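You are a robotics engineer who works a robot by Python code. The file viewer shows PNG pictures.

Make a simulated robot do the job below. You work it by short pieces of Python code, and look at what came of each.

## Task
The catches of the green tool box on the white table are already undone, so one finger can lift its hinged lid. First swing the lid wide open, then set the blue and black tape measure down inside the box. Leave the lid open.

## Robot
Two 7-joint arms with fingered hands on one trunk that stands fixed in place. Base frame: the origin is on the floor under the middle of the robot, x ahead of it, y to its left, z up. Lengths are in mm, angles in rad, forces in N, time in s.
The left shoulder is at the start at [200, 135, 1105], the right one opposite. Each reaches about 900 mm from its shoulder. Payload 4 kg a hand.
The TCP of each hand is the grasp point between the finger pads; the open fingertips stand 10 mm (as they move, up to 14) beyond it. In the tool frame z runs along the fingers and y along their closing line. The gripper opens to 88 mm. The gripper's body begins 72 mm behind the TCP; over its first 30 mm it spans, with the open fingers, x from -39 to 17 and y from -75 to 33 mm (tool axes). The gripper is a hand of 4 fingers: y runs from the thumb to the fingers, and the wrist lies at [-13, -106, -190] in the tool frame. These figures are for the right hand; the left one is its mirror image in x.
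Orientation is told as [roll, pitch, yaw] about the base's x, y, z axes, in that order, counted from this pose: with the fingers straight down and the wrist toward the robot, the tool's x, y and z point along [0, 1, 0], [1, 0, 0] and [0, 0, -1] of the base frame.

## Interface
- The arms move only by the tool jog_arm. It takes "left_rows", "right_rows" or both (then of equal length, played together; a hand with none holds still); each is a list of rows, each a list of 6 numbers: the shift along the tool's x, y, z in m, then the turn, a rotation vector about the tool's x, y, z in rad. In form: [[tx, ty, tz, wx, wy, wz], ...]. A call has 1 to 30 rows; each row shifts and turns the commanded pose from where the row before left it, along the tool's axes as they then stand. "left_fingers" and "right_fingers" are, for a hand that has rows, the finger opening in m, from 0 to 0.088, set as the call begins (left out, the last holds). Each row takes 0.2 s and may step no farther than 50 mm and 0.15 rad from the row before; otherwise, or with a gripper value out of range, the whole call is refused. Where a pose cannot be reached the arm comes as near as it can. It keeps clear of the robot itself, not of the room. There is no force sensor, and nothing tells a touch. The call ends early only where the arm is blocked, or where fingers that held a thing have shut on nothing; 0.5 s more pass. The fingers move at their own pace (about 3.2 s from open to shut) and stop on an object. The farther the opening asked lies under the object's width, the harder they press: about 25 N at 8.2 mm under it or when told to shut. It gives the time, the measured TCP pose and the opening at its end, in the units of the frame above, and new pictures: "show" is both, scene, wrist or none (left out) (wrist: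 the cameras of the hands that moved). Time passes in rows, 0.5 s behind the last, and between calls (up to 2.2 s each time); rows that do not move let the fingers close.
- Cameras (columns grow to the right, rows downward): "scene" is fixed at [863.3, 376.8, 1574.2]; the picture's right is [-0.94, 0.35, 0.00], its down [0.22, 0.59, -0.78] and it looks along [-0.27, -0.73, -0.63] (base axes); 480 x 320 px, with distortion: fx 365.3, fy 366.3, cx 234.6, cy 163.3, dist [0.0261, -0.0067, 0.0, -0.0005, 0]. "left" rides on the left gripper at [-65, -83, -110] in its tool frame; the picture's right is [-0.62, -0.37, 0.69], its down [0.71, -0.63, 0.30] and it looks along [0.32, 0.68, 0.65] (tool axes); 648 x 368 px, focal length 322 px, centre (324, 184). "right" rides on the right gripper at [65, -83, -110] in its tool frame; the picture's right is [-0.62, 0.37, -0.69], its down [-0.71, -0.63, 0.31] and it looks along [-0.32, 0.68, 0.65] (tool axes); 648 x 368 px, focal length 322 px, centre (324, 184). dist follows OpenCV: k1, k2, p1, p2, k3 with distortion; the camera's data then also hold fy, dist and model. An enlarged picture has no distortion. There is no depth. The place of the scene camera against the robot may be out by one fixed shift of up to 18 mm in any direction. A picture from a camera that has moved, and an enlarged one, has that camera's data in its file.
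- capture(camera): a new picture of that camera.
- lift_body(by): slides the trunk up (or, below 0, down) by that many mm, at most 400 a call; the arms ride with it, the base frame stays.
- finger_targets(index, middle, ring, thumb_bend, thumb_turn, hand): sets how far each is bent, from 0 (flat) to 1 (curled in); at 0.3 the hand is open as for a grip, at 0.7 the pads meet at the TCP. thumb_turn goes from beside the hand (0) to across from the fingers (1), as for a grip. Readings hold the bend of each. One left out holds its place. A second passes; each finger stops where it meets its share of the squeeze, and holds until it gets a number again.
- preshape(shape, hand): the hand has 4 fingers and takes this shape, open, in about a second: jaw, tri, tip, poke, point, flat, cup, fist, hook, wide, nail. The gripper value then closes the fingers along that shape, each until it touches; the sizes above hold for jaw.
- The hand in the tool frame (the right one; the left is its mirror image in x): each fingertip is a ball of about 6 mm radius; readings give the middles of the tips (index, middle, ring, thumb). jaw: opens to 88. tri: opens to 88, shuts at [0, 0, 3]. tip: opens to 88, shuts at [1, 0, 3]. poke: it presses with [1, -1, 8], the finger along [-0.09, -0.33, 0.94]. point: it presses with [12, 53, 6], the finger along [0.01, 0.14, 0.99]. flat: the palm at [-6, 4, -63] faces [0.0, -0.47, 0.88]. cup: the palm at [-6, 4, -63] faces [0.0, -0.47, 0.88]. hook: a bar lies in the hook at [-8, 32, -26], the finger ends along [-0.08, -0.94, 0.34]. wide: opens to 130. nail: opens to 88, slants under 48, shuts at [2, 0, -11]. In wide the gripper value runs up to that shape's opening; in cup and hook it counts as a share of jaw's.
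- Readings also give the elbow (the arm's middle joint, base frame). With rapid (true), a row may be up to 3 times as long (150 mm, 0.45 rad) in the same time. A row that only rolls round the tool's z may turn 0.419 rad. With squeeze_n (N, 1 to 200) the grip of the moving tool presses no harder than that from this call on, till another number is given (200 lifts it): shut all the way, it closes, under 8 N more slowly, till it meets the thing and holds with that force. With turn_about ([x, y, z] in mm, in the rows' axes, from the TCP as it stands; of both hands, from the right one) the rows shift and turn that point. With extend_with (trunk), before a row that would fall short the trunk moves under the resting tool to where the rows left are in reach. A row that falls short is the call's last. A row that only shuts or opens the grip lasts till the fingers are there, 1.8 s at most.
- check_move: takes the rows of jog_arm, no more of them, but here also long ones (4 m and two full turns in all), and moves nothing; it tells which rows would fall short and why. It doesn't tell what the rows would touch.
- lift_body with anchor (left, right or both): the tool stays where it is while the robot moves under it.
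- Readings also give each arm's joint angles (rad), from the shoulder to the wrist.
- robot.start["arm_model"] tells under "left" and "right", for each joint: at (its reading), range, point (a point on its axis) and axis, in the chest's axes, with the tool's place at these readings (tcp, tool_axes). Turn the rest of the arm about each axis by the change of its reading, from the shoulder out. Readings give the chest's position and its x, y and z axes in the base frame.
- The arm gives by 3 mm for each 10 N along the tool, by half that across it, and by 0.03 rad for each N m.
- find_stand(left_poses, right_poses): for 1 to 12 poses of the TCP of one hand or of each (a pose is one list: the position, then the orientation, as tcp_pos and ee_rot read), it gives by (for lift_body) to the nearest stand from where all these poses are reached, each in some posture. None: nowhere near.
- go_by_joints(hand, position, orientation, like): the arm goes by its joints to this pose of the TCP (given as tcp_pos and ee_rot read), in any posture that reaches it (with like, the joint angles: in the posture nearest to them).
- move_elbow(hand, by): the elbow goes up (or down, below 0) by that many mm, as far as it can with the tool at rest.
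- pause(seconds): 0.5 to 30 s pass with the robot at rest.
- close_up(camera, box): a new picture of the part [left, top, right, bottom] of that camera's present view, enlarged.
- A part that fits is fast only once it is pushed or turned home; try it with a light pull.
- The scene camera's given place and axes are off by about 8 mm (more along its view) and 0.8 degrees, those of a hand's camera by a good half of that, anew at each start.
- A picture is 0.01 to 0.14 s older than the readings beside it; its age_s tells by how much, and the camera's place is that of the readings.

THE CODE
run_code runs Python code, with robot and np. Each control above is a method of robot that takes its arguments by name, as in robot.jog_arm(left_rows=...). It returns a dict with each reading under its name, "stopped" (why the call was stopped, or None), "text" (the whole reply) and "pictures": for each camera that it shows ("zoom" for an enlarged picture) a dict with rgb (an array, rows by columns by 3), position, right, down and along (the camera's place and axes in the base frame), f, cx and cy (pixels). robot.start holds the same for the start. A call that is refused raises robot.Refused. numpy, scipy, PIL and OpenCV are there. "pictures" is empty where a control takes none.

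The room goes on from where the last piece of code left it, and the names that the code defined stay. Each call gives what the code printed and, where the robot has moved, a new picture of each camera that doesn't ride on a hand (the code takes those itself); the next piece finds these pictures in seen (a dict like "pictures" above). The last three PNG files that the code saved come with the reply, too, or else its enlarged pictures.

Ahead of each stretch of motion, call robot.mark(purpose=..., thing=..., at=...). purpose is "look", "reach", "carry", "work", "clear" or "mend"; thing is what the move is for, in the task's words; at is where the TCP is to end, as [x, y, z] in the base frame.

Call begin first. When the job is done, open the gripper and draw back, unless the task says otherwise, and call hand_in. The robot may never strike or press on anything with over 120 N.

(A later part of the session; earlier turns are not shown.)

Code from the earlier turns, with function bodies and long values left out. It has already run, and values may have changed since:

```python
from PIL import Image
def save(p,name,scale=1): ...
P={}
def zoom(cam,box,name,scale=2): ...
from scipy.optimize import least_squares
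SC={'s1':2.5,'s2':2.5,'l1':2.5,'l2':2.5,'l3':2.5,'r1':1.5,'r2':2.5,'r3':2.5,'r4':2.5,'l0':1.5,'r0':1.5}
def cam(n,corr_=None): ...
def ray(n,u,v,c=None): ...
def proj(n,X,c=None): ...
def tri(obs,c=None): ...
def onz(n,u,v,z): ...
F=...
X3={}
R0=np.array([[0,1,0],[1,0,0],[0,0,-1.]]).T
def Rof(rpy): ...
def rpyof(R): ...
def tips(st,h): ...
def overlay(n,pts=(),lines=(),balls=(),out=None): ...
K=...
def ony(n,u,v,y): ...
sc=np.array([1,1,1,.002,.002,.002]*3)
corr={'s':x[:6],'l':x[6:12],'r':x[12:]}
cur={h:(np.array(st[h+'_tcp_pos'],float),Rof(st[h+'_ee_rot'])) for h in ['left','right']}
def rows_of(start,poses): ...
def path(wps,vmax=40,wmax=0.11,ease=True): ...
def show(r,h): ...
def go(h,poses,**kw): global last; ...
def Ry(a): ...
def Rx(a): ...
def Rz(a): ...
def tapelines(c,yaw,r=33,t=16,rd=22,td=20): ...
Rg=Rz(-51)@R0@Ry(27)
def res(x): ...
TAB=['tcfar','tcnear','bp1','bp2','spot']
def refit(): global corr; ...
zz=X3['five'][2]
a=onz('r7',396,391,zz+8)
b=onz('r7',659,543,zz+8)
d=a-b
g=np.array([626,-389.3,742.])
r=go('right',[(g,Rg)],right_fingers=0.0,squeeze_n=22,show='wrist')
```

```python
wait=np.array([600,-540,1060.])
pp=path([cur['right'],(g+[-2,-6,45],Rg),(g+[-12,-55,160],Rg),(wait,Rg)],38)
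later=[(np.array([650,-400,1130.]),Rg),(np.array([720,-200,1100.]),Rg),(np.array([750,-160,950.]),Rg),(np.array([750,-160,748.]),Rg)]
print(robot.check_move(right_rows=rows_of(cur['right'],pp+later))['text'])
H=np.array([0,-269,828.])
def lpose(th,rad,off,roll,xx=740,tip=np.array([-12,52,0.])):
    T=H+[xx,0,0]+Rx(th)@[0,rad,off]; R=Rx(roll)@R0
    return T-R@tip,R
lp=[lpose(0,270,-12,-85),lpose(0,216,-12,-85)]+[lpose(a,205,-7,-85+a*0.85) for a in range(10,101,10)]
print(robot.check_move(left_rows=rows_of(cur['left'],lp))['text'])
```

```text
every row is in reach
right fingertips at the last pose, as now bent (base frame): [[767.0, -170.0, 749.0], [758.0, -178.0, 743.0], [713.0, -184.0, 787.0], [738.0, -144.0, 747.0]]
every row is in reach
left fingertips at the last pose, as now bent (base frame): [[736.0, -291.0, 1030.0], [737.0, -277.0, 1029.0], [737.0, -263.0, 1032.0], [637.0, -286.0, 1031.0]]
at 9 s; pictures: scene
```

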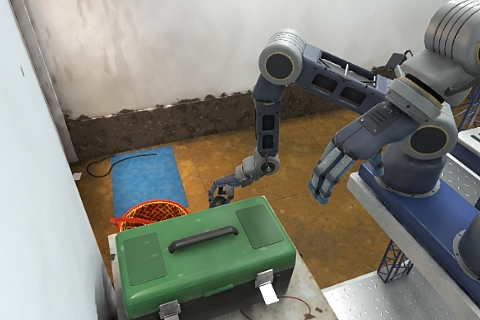

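```python
robot.mark(purpose='carry',thing='blue and black tape measure',at=[float(v) for v in wait])
r=go('right',pp,show='wrist')
P['r10']=r['pictures']['right']; SC['r10']=1.5; save(P['r10'],'r10.png',1.5)
if r['stopped'] is None and r['right_finger_gap']>15:
    robot.mark(purpose='reach',thing='lid of the green tool box',at=[float(v) for v in lpose(0,216,-12,-85)[0]])
    r=robot.preshape(shape='point',hand='left'); show(r,'left'); last=r
    zoom('scene',[290,110,440,210],'s8',2.5); SC['s8']=2.5
    P['l5']=robot.capture(camera='left')['pictures']['left']; SC['l5']=1.5; save(P['l5'],'l5.png',1.5)
```

```text
stopped None t 11.4
  tcp_pos [600.1, -539.4, 1060.7]
  ee_rot [0.474, -0.001, -0.893]
  finger_gap 22.5
  bend [0.58, 0.58, 1.0, 0.57, 1.0]
  fingertips [[7.6, 17.6, 2.9], [-7.1, 19.6, 3.0], [-20.6, -3.2, -55.4], [-0.2, -20.1, 1.4]]
  joint angles [1.1, 0.478, 0.157, 1.824, 1.131, 0.403, -0.904]
  elbow [295.2, -311.6, 1409.4]
  chest [202.4, -0.5, 1105.2]
  aim [ 600. -540. 1060.] [ 0.471  0.    -0.89 ]
stopped None t 13.0
  tcp_pos [580.3, 75.8, 1235.2]
  ee_rot [0.0, 0.001, 0.0]
  finger_gap 0.0
  bend [0.28, 0.98, 0.97, 0.97, 0.57]
  fingertips [[-11.7, 52.7, 0.0], [7.5, -5.8, -46.4], [20.9, -9.3, -48.8], [-16.9, 28.8, -23.1]]
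  joint angles [-0.021, -0.222, 0.12, 2.028, -0.096, 0.696, 0.201]
  elbow [154.8, 131.6, 1465.4]
  chest [202.4, -0.5, 1105.2]
s8 (320, 480, 3) 1173.3 -176.6 170.5
at 13 s; pictures: scene, r10.png, s8.png, l5.png
```

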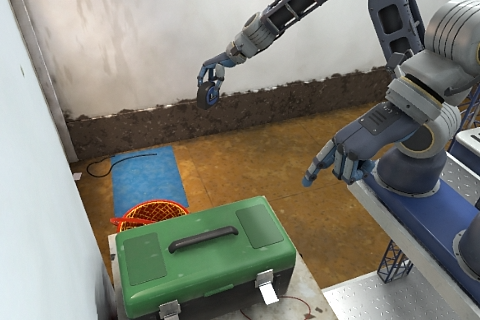

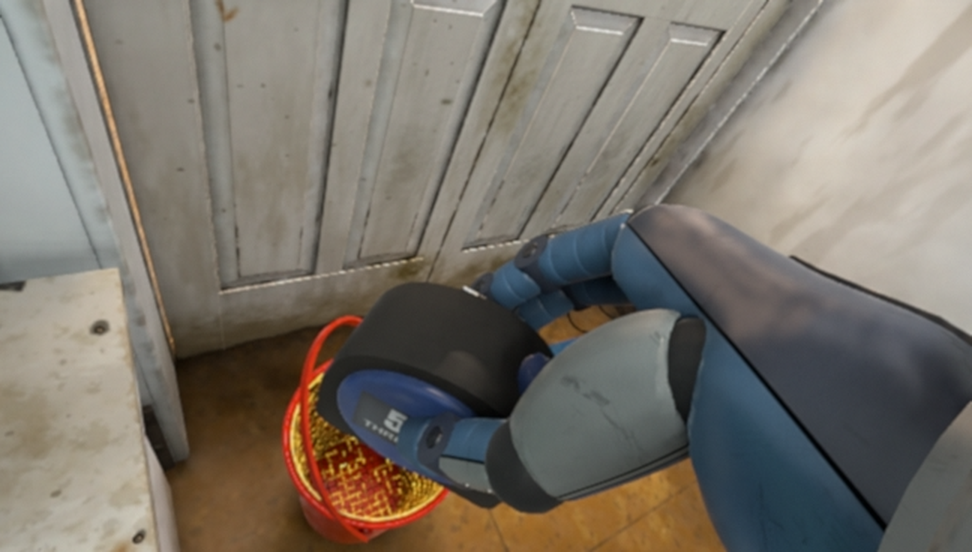

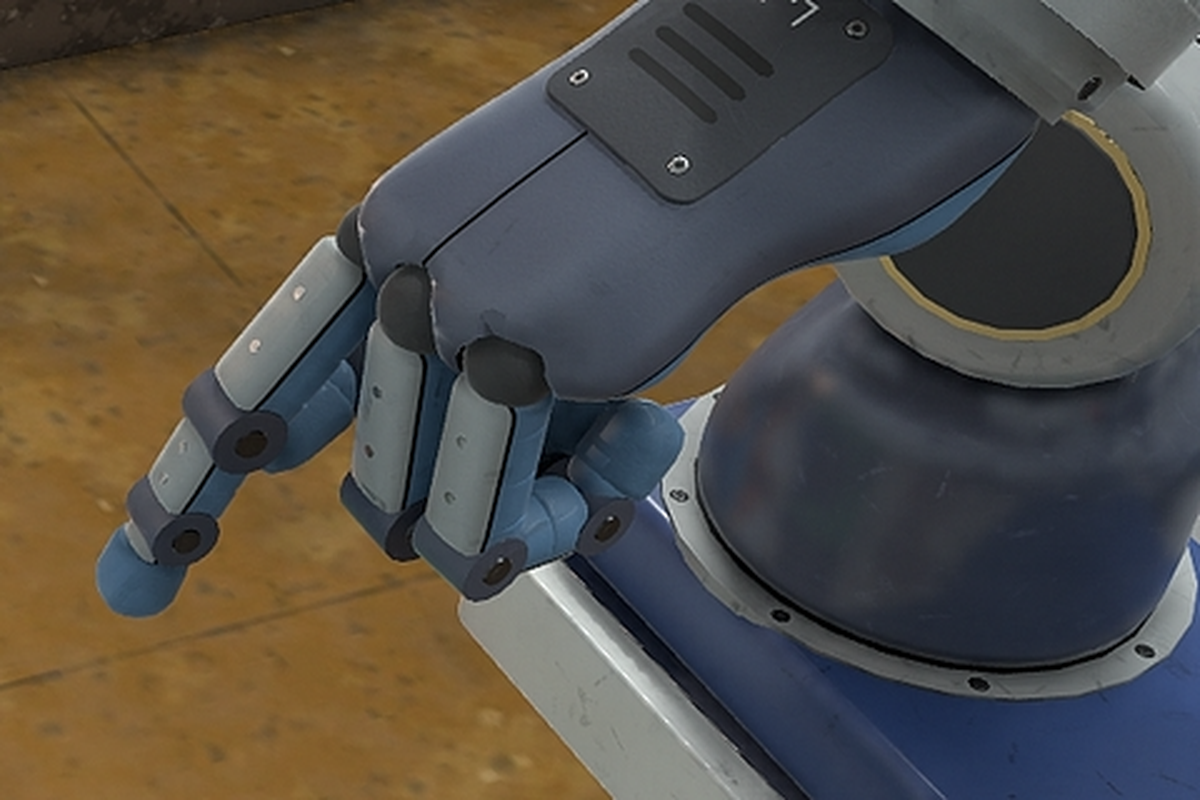

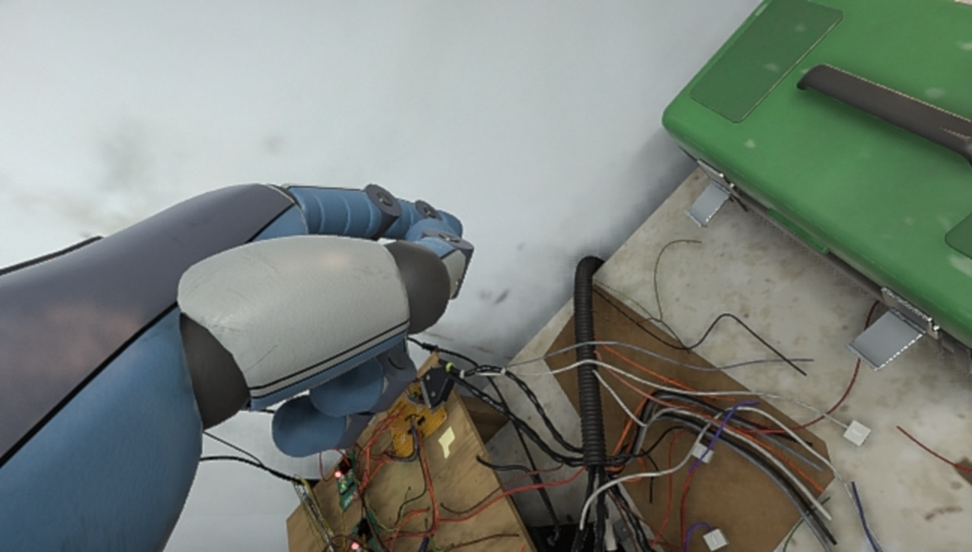

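```python
TIP=np.array([-11.7,52.7,0.])
def fpose(T,roll):
    R=Rx(roll)@R0; return np.array(T,float)-R@TIP,R
p1=fpose([738,-22,821],-80)
mid=fpose([715,20,930],-62)
pp=path([cur['left'],mid,p1],42,0.12)
print(len(pp),robot.check_move(left_rows=rows_of(cur['left'],pp))['text'])
robot.mark(purpose='reach',thing='lid of the green tool box',at=[float(v) for v in fpose([738,-54,820],-80)[0]])
r=go('left',pp,show='wrist')
P['l6']=r['pictures']['left']; SC['l6']=2; save(P['l6'],'l6.png',2); tl2=tips(r,'left'); print(tl2)
overlay('l6',pts=[X3[k] for k in ['tabfar','tabnear','lp3','lp4']],balls=[(tl2[0],6)])
zoom('left',[260,70,480,195],'l7',2); SC['l7']=2
zoom('scene',[170,260,260,320],'s9',2.5); SC['s9']=2.5; overlay('s9',pts=[X3[k] for k in ['tabfar','tabnear']],balls=[(tl2[0],6)],out='s9.png')
```

```text
14 every row is in reach
left fingertips at the last pose, as now bent (base frame): [[738.0, -22.0, 823.0], [679.0, 27.0, 811.0], [676.0, 32.0, 799.0], [713.0, -1.0, 830.0]]
stopped None t 16.4
  tcp_pos [685.4, -19.4, 810.4]
  ee_rot [-1.392, -0.001, 0.004]
  finger_gap 80.7
  bend [0.29, 1.0, 1.0, 0.98, 0.87]
  fingertips [[-11.9, 52.2, 0.4], [7.4, -6.4, -48.4], [21.1, -8.2, -52.5], [-15.1, 25.3, -23.0]]
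  joint angles [0.073, 1.333, -0.019, 1.859, 2.152, 1.473, -1.714]
  elbow [558.6, 162.7, 1156.3]
  chest [201.7, -0.0, 1103.7]
  aim [685.3   -19.968 809.478] [-1.396  0.    -0.   ]
[[737.598 -21.701 822.091]
 [678.803  29.518 811.719]
 [676.99   35.982 798.965]
 [710.601   0.649 829.375]]
l7 (368, 648, 3) 949.2 188.6 335.6
s9 (320, 480, 3) 1953.8 344.4 -513.3
at 16 s; pictures: scene, l6_o.png, l7.png, s9.png
```

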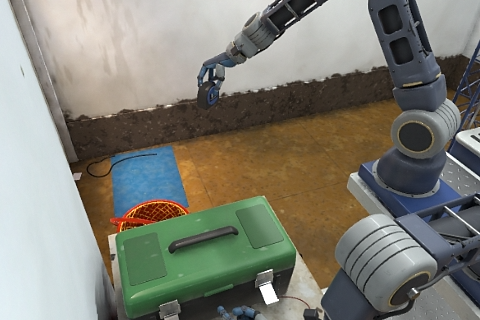

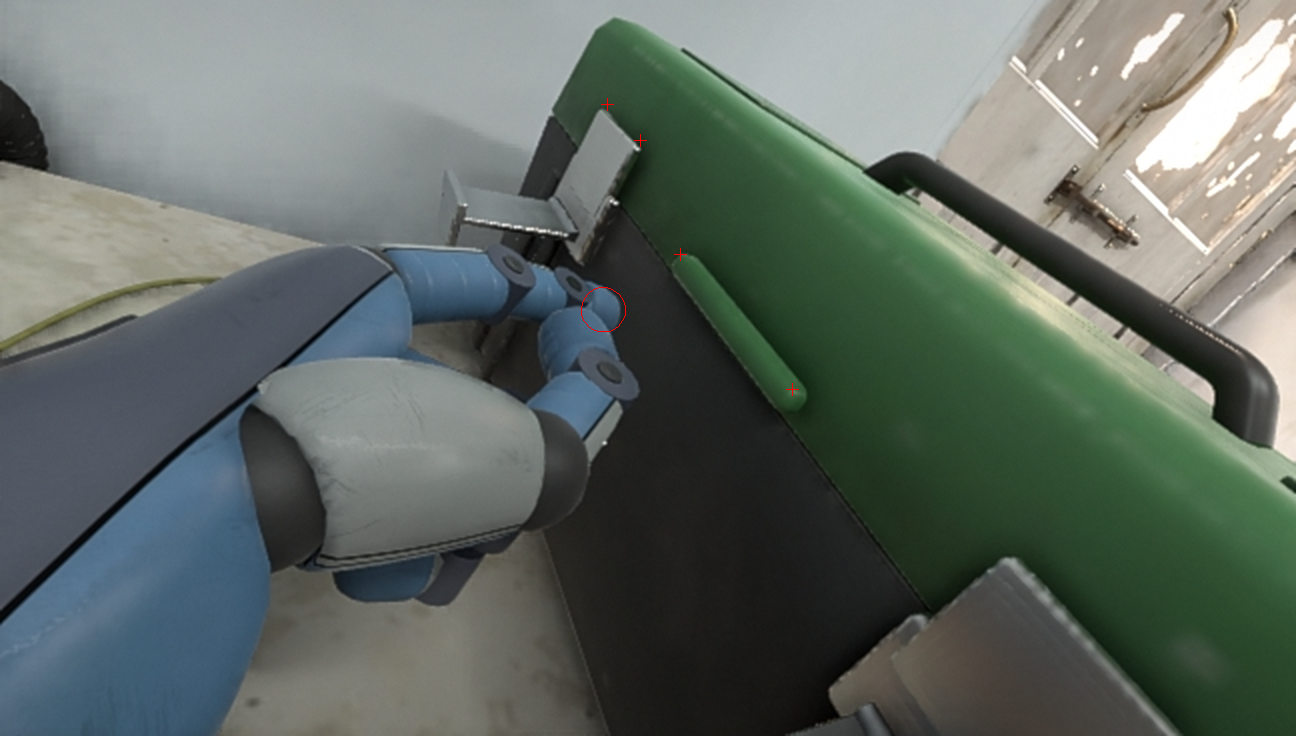

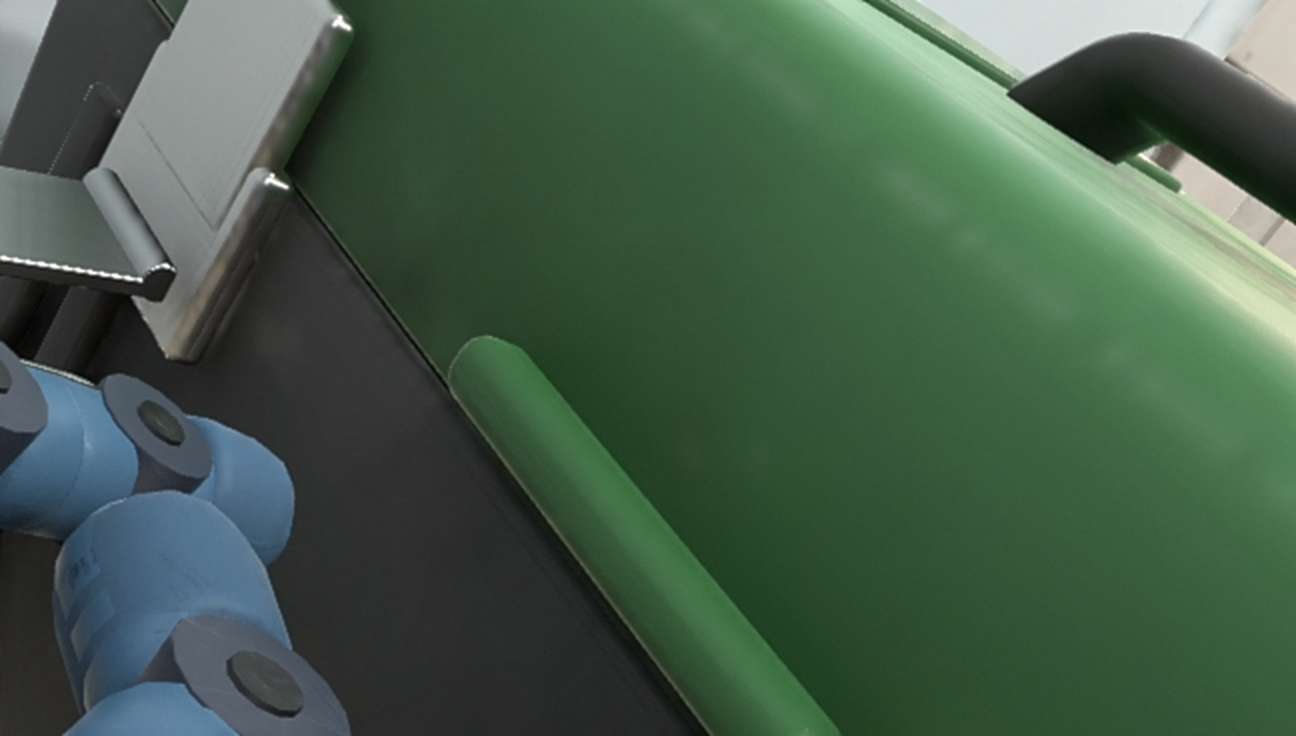

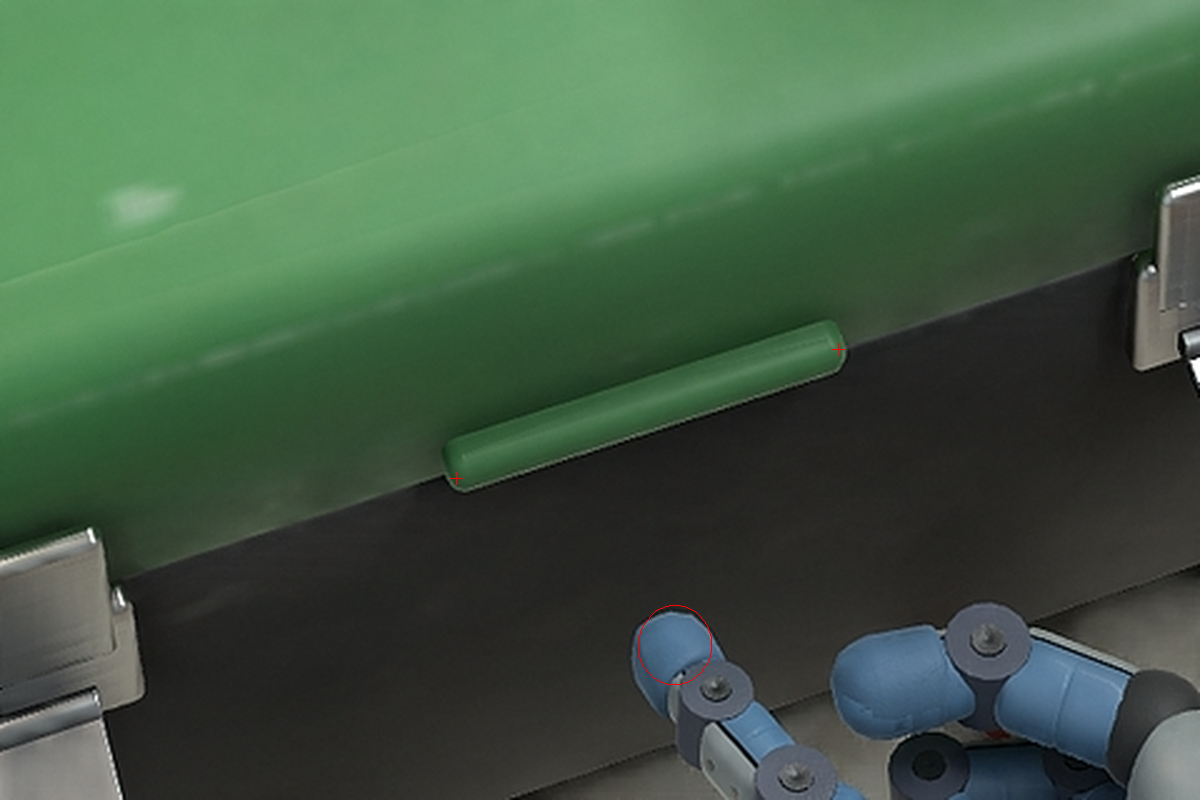

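```python
F['tabfar']=[('s9',457,476),('l3',310,212),('l7',470,362)]
F['tabnear']=[('s9',837,352),('l3',673,462),('l6',787,399)]
F['lp3']=F['lp3'][:2]+[('l7',339,24)]; F['lp4']=F['lp4'][:2]+[('l6',604,111)]; F['lp2']=F['lp2'][:2]+[('l6',1008,562)]
F['dip']=[('s9',715,687),('l7',161,422)]; F['tip_ip']=[('s9',987,637),('l7',265,683)]; F['pip']=[('s9',794,775),('l6',513,263)]
F['lp5']=[('s9',118,597),('l7',274,182),('l3',72,38)]
K+= [(tl2[0],('s9',673,650)),(tl2[0],('l7',235,503))]
refit()
for y in [-58,-60,-61,-62,-63,-64]:
    print(y,'seam',ony('s9',1000,299,y),ony('s9',300,522,y),ony('l7',380,296,y),ony('l6',860,520,y),ony('l3',850,557,y))
for y in [-52,-53,-54,-55]:
    print(y,'tab edge',ony('s9',650,433,y),ony('l7',580,566,y),ony('l3',480,346,y))
```

```text
{'s': array([ 2.08 , -0.774,  2.292, -0.012,  0.001, -0.016]), 'l': array([ 6.425,  0.183,  3.448, -0.007,  0.005,  0.006]), 'r': array([ 4.461, -2.806, -0.055,  0.013, -0.003,  0.003])} 37.14799418148991
A [804.333 -90.956 881.431] 0.7
B [ 848.361 -160.464  883.16 ] 0.9
C [ 857.485 -202.634  882.257] 0.6
D [ 726.094 -231.703  879.375] 1.1
E [ 715.689 -191.297  880.592] 0.5
fpif [ 833.582 -101.75   882.416] 0.6
fpir [ 832.834 -226.91   881.289] 1.8
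npir [ 627.663 -226.341  881.07 ] 0.1
npor [ 553.039 -226.48   881.507] 1.6
npif [ 626.348 -103.124  882.275] 0.9
fpof [ 907.625 -102.395  881.489] 1.0
fpor [ 908.153 -227.627  878.291] 1.2
tabfar [763.747 -56.112 832.768] 0.5
tabnear [696.701 -56.5   832.99 ] 0.2
tcfar [ 962.234 -420.     699.674] 0.9
tcnear [ 451.774 -420.302  700.438] 0.3
lt1 [602.838  -6.644 801.711] 0.5
lt2 [632.441  -6.749 798.973] 0.6
lp1 [599.339 -58.507 846.249] 0.3
lp2 [635.977 -57.778 847.695] 0.7
lp3 [824.383 -57.354 847.658] 0.8
lp4 [860.764 -56.77  848.478] 0.7
btn [ 608.698 -403.214  763.424] 0.6
screw [ 688.213 -410.145  698.272] 0.5
bp1 [ 686.043 -352.6    700.819] 0.2
bp2 [ 640.9   -353.755  700.295] 0.2
screw2 [ 888.484 -399.303  701.253] 0.6
spot [ 904.293 -302.652  700.604] 0.0
clip1 [ 646.389 -397.879  760.558] 0.6
clip2 [ 629.941 -411.427  760.715] 0.4
five [ 626.802 -370.733  720.608] 0.6
m [ 613.553 -377.389  731.681] 0.0
dip [734.939  -8.569 829.434] 0.1
tip_ip [691.719   0.497 834.081] 0.1
pip [728.617  11.606 833.313] 0.1
lp5 [821.407 -57.621 825.897] 0.4
-58 seam [666.51  -58.    830.587] [790.307 -58.    830.724] [787.247 -58.    827.948] [661.704 -58.    828.26 ] [667.045 -58.    844.423]
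-60 seam [665.615 -60.    827.16 ] [789.983 -60.    827.297] [790.148 -60.    826.905] [662.628 -60.    827.223] [672.276 -60.    829.19 ]
-61 seam [665.167 -61.    825.446] [789.821 -61.    825.584] [791.598 -61.    826.384] [663.09  -61.    826.704] [674.891 -61.    821.574]
-62 seam [664.719 -62.    823.732] [789.659 -62.    823.87 ] [793.048 -62.    825.863] [663.552 -62.    826.186] [677.507 -62.    813.957]
-63 seam [664.272 -63.    822.018] [789.497 -63.    822.157] [794.498 -63.    825.342] [664.014 -63.    825.667] [680.122 -63.    806.341]
-64 seam [663.824 -64.    820.305] [789.335 -64.    820.443] [795.948 -64.    824.821] [664.476 -64.    825.148] [682.738 -64.    798.725]
-52 tab edge [731.598 -52.    834.183] [726.58  -52.    830.867] [720.525 -52.    850.929]
-53 tab edge [731.296 -53.    832.454] [727.6   -53.    830.344] [724.316 -53.    842.647]
-54 tab edge [730.994 -54.    830.724] [728.621 -54.    829.822] [728.106 -54.    834.365]
-55 tab edge [730.692 -55.    828.995] [729.642 -55.    829.299] [731.897 -55.    826.083]
at 16 s; pictures: none, as the robot has not moved
```

```python
H=np.array([733,-270,827.])
def arc(th,rad,roll): return fpose(H+Rx(th)@[0,rad,0],roll)
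pin=[fpose([737,-29,820.5],-80),fpose([735,-39,820],-80),fpose([733.5,-48,819.5],-80),fpose([733,-53,819.5],-80),fpose([733,-55.3,819.5],-80)]
r=go('left',pin)
lift=[fpose([733,-55.5,823],-80),fpose([733,-55.7,828],-80),fpose([733,-56.5,833],-80),arc(3.3,211,-80),arc(5.5,208.5,-80),arc(8.5,207,-80),arc(12,207,-80)]
robot.mark(purpose='work',thing='lid of the green tool box',at=[float(v) for v in arc(95,205,-10)[0]])
r=go('left',lift,show='wrist')
P['l8']=r['pictures']['left']; SC['l8']=2; save(P['l8'],'l8.png',2); tl3=tips(r,'left'); print(tl3)
zoom('scene',[100,180,310,320],'s10',2.5); SC['s10']=2.5
```

```text
stopped None t 18.4
  tcp_pos [678.9, -53.6, 808.8]
  ee_rot [-1.392, 0.001, 0.004]
  finger_gap 80.7
  bend [0.29, 1.0, 1.0, 0.98, 0.87]
  fingertips [[-12.3, 53.2, -0.2], [7.4, -6.4, -48.4], [21.1, -8.2, -52.5], [-15.1, 25.3, -23.0]]
  joint angles [0.03, 1.335, 0.028, 1.881, 2.217, 1.452, -1.756]
  elbow [558.0, 142.8, 1151.2]
  chest [201.7, -0.0, 1103.7]
  aim [680.3   -53.268 807.978] [-1.396  0.     0.   ]
stopped None t 20.3
  tcp_pos [680.8, -64.0, 859.4]
  ee_rot [-1.394, 0.003, 0.01]
  finger_gap 0.0
  bend [0.27, 1.0, 1.0, 0.98, 0.87]
  fingertips [[-13.3, 53.7, -0.5], [7.4, -6.4, -48.4], [21.1, -8.2, -52.5], [-15.1, 25.3, -23.0]]
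  joint angles [0.005, 1.199, 0.035, 1.988, 2.251, 1.435, -1.735]
  elbow [549.3, 132.7, 1199.6]
  chest [201.8, -1.2, 1106.3]
  aim [680.3   -65.492 858.515] [-1.396  0.     0.   ]
[[734.555 -65.309 872.419]
 [673.915 -15.119 860.647]
 [672.012  -8.692 847.887]
 [705.955 -43.762 878.234]]
s10 (320, 480, 3) 837.4 307.2 -37.4
at 20 s; pictures: scene, l8.png, s10.png
```

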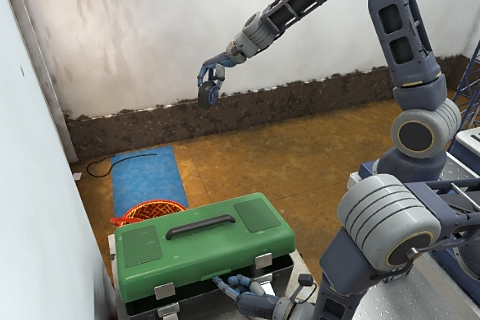

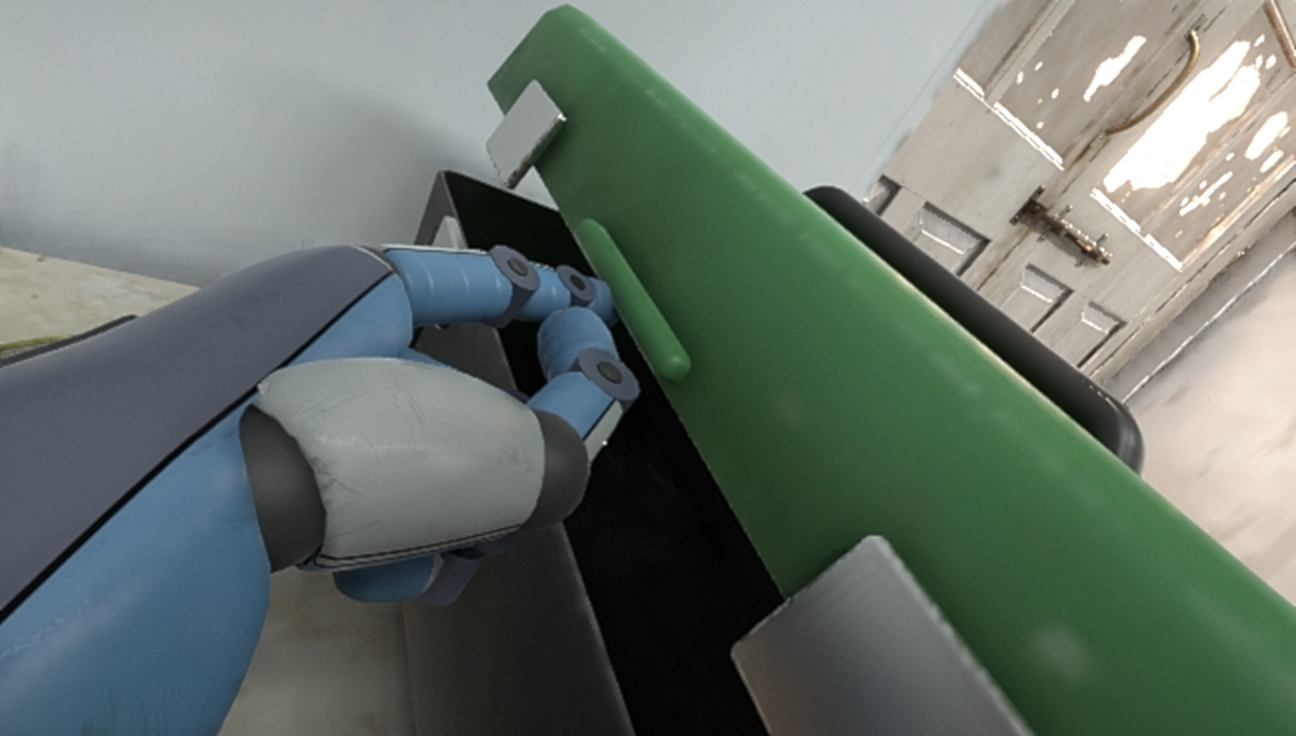

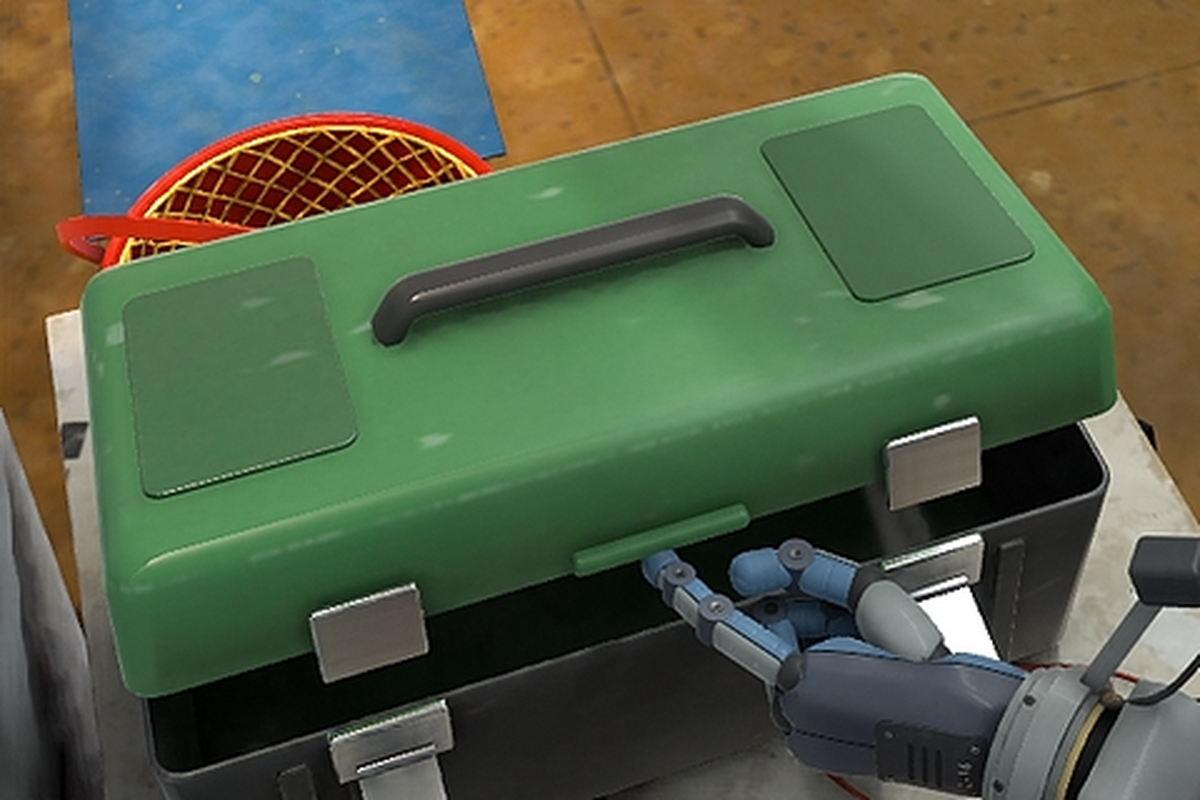

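```python
zoom('left',[240,90,400,200],'l9',2); SC['l9']=2
zoom('scene',[150,250,285,320],'s11',2.5); SC['s11']=2.5
overlay('s11',pts=[X3[k] for k in ['lp5','lt1','lt2']],balls=[(tl3[0],6)],lines=[[np.array([540,-60.2,827]),np.array([920,-60.2,827])]],out='s11.png')
for k,o in {'tabfar':[('s10',579,570),('l8',586,229)],'tabnear':[('s10',745,519),('l8',673,368)],'lp3':[('s10',413,585),('l8',562,118)],'lp4':[('s10',313,616),('l8',533,83)],'lp2':[('s10',889,444),('l8',874,539)]}.items():
    X,e=tri(o); print(k,X,np.linalg.norm(e), 'rad now',np.linalg.norm((X-H)[1:]),'before',np.linalg.norm((X3[k]-H)[1:]),'ang',np.degrees(np.arctan2(*(X-H)[:0:-1])-np.arctan2(*(X3[k]-H)[:0:-1])))
X=tl3[0]; print(np.linalg.norm((X-H)[1:]),np.degrees(np.arctan2(*(X-H)[:0:-1])))
```

```text
l9 (368, 648, 3) 1078.6 337.4 314.5
s11 (320, 480, 3) 1301.8 300.5 -262.7
tabfar [764.756 -67.649 880.09 ] 1.7581963762976858 rad now 209.19927709141862 before 213.9658107283045 ang 13.156396716822186
tabnear [698.228 -68.071 879.785] 2.0487997433212777 rad now 208.71419107617933 before 213.58397881548632 ang 13.04221395687723
lp3 [825.693 -72.069 894.507] 0.883318366808038 rad now 209.12664848682002 before 213.6471738685558 ang 13.283991061434886
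lp4 [862.456 -70.888 894.723] 0.020198818923590996 rad now 210.31429109170676 before 214.3093930057348 ang 13.032594526083702
lp2 [637.66  -70.86  894.507] 1.0183297259302087 rad now 210.27081216118856 before 213.22820944156535 ang 13.156802986731787
209.66911356269742 12.510849106950413
at 20 s; pictures: l9.png, s11.png
```

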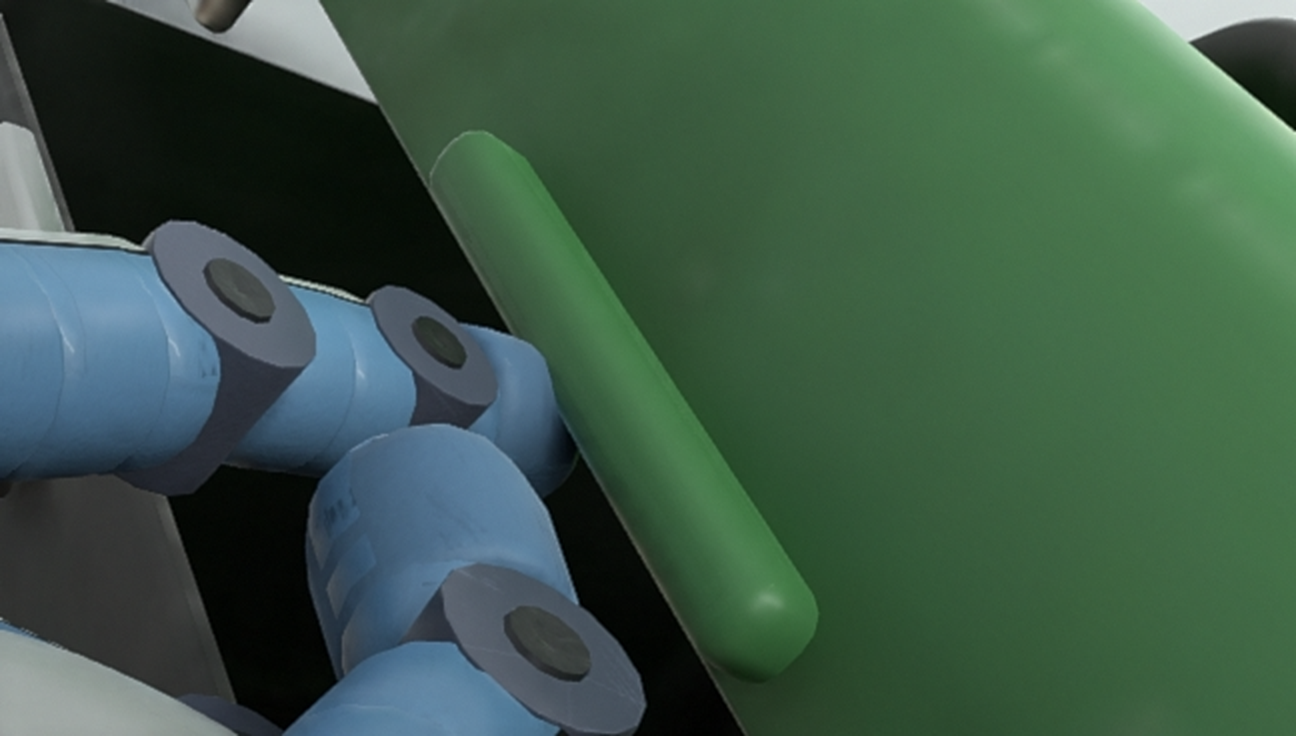

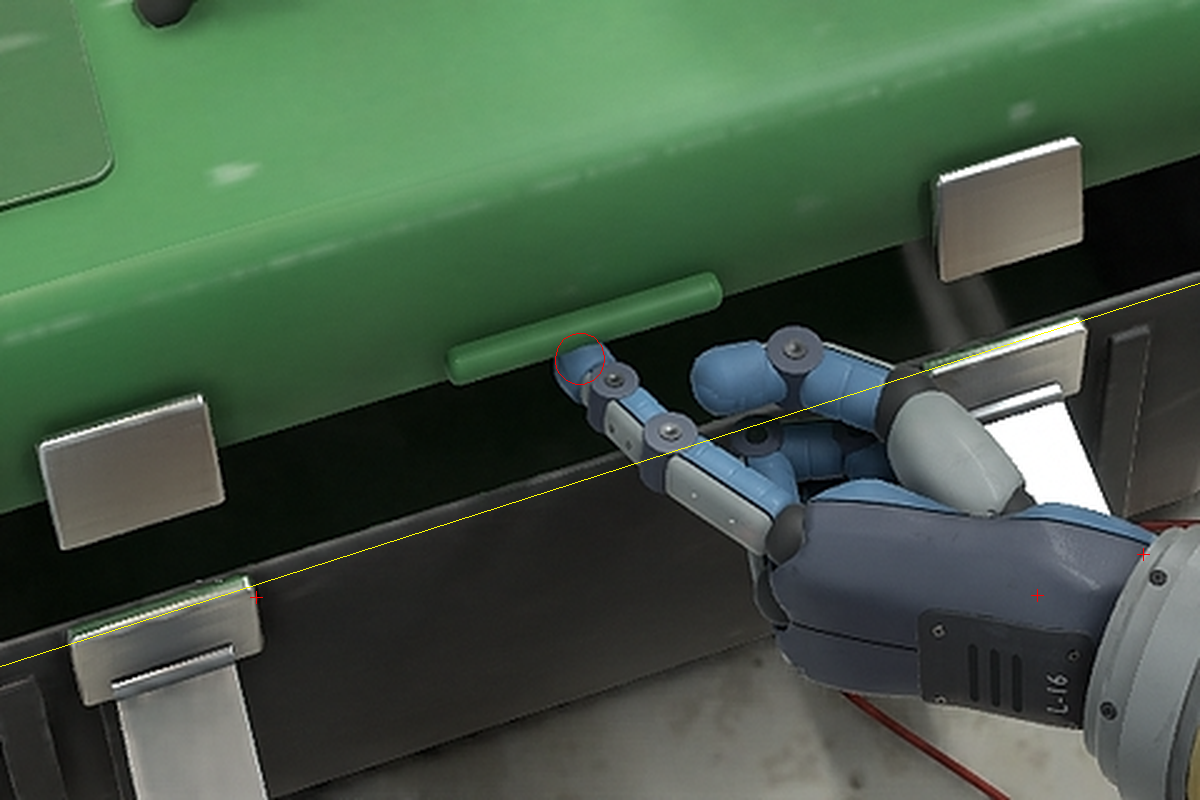

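```python
H=np.array([733,-274.5,827.])
ths=[13.5,16.5,20,24,28,32,36,40,44,48,52,56,60,63.5,67,70,73,76,79,82,85,87]
pp=[arc(t,np.interp(t,[11.75,45,88],[211.4,204.5,203]),-80+(t-11.75)*0.92) for t in ths]
print(robot.check_move(left_rows=rows_of(cur['left'],pp))['text'])
robot.mark(purpose='work',thing='lid of the green tool box',at=[float(v) for v in pp[-1][0]])
r=go('left',pp,show='wrist')
P['l10']=r['pictures']['left']; SC['l10']=2; save(P['l10'],'l10.png',2); tl4=tips(r,'left'); print(tl4)
zoom('scene',[50,100,380,320],'s12',2.5); SC['s12']=2.5
```

```text
every row is in reach
left fingertips at the last pose, as now bent (base frame): [[734.0, -265.0, 1031.0], [673.0, -236.0, 1074.0], [671.0, -222.0, 1077.0], [706.0, -263.0, 1054.0]]
stopped None t 25.2
  tcp_pos [679.6, -252.3, 1029.1]
  ee_rot [-0.187, -0.001, 0.0]
  finger_gap 80.6
  bend [0.3, 1.0, 1.0, 0.98, 0.87]
  fingertips [[-10.7, 51.3, -0.6], [7.4, -6.4, -48.4], [21.1, -8.2, -52.5], [-15.1, 25.3, -23.0]]
  joint angles [-0.813, 0.586, -0.103, 1.662, 2.423, -0.379, -1.726]
  elbow [360.5, -28.0, 1383.4]
  chest [201.9, -1.4, 1104.2]
  aim [ 680.3  -252.38 1027.57] [-0.188  0.     0.   ]
[[ 730.897 -262.702 1031.73 ]
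 [ 673.154 -236.031 1075.274]
 [ 671.352 -221.807 1076.754]
 [ 704.875 -262.861 1054.532]]
s12 (320, 480, 3) 534.5 268.0 92.3
at 25 s; pictures: scene, l10.png, s12.png
```

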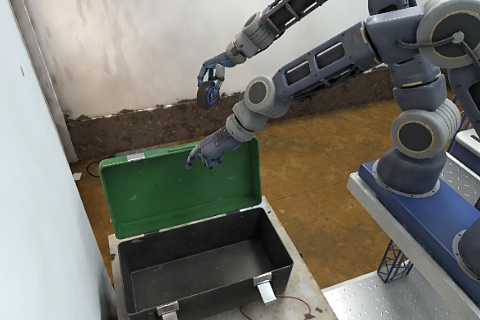

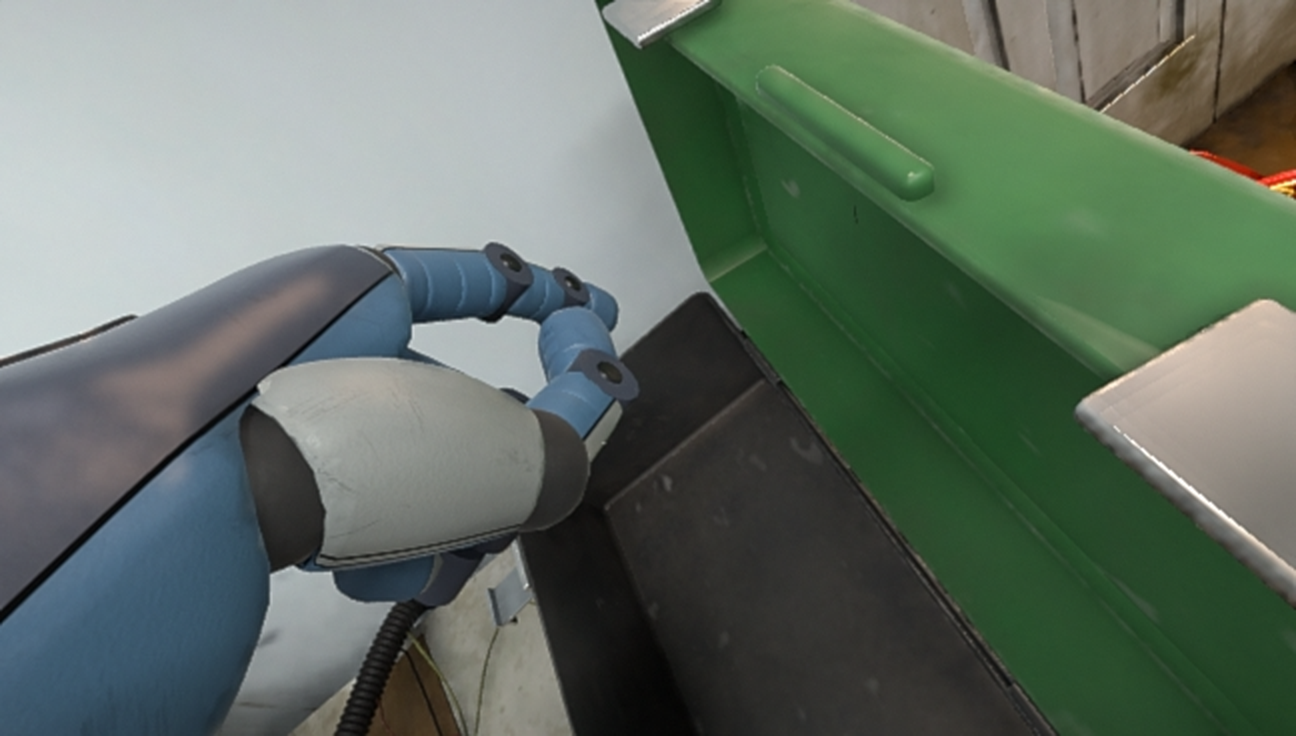

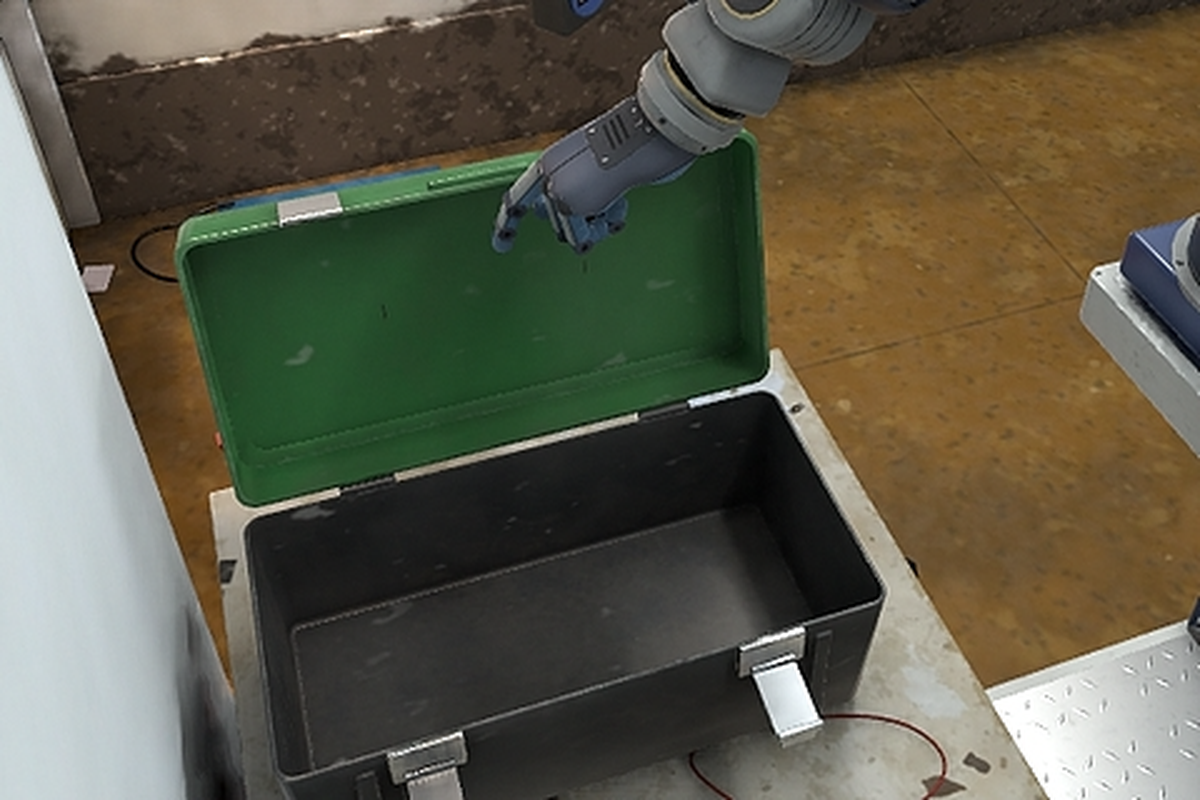

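```python
for k,o in {'tabfar':[('s12',432,185),('l10',770,76)],'floor_fr':[('s12',295,630),('l10',765,380)],'rim_fr':[('s12',249,522),('l10',702,293)],'plate':[('s12',342,210),('l10',641,43)]}.items():
    X,e=tri(o); print(k,X,np.linalg.norm(e),np.linalg.norm((X-H)[1:]),np.degrees(np.arctan2(*(X-H)[:0:-1])))
for uv in [(249,522),(772,393),(884,595),(280,778)]: print(onz('s12',*uv,827))
zoom('scene',[100,190,310,320],'s13',2.5); SC['s13']=2.5
zoom('left',[240,140,560,368],'l11',2); SC['l11']=2
for n in ['s13','l11']:
    a=np.asarray(Image.open(n+'.png')).astype(float); Image.fromarray((255*(a/255)**0.6).astype(np.uint8)).save(n+'.png')
P['r11']=robot.capture(camera='right')['pictures']['right']; SC['r11']=2; save(P['r11'],'r11.png',2); show(last,'right')
```

```text
tabfar [ 760.492 -343.531 1026.52 ] 1.591973627223745 211.1243923601578 109.08484596314239
floor_fr [ 914.377 -261.104  705.736] 0.8243293936150484 122.00153775695738 -83.69599950062337
rim_fr [ 924.497 -274.37   820.563] 0.6718708939697257 6.437905347721235 -88.84476306726303
plate [ 821.649 -328.106 1031.838] 0.3333420862953401 211.73640274465916 104.66526649968235
[ 924.251 -269.316  827.   ]
[ 534.286 -261.567  827.   ]
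[537.265 -68.734 827.   ]
[928.689 -73.754 827.   ]
s13 (320, 480, 3) 837.4 307.2 -48.7
l11 (368, 648, 3) 520.4 201.3 71.0
stopped None t 25.2
  tcp_pos [600.0, -539.4, 1060.3]
  ee_rot [0.474, -0.001, -0.893]
  finger_gap 22.0
  bend [0.58, 0.59, 1.0, 0.57, 1.0]
  fingertips [[7.0, 19.2, 3.9], [-8.3, 18.0, 2.3], [-20.6, -3.2, -55.4], [1.8, -20.7, 1.7]]
  joint angles [1.101, 0.476, 0.157, 1.827, 1.134, 0.403, -0.908]
  elbow [294.6, -307.7, 1408.7]
  chest [201.9, -1.4, 1104.2]
at 25 s; pictures: s13.png, l11.png, r11.png
```

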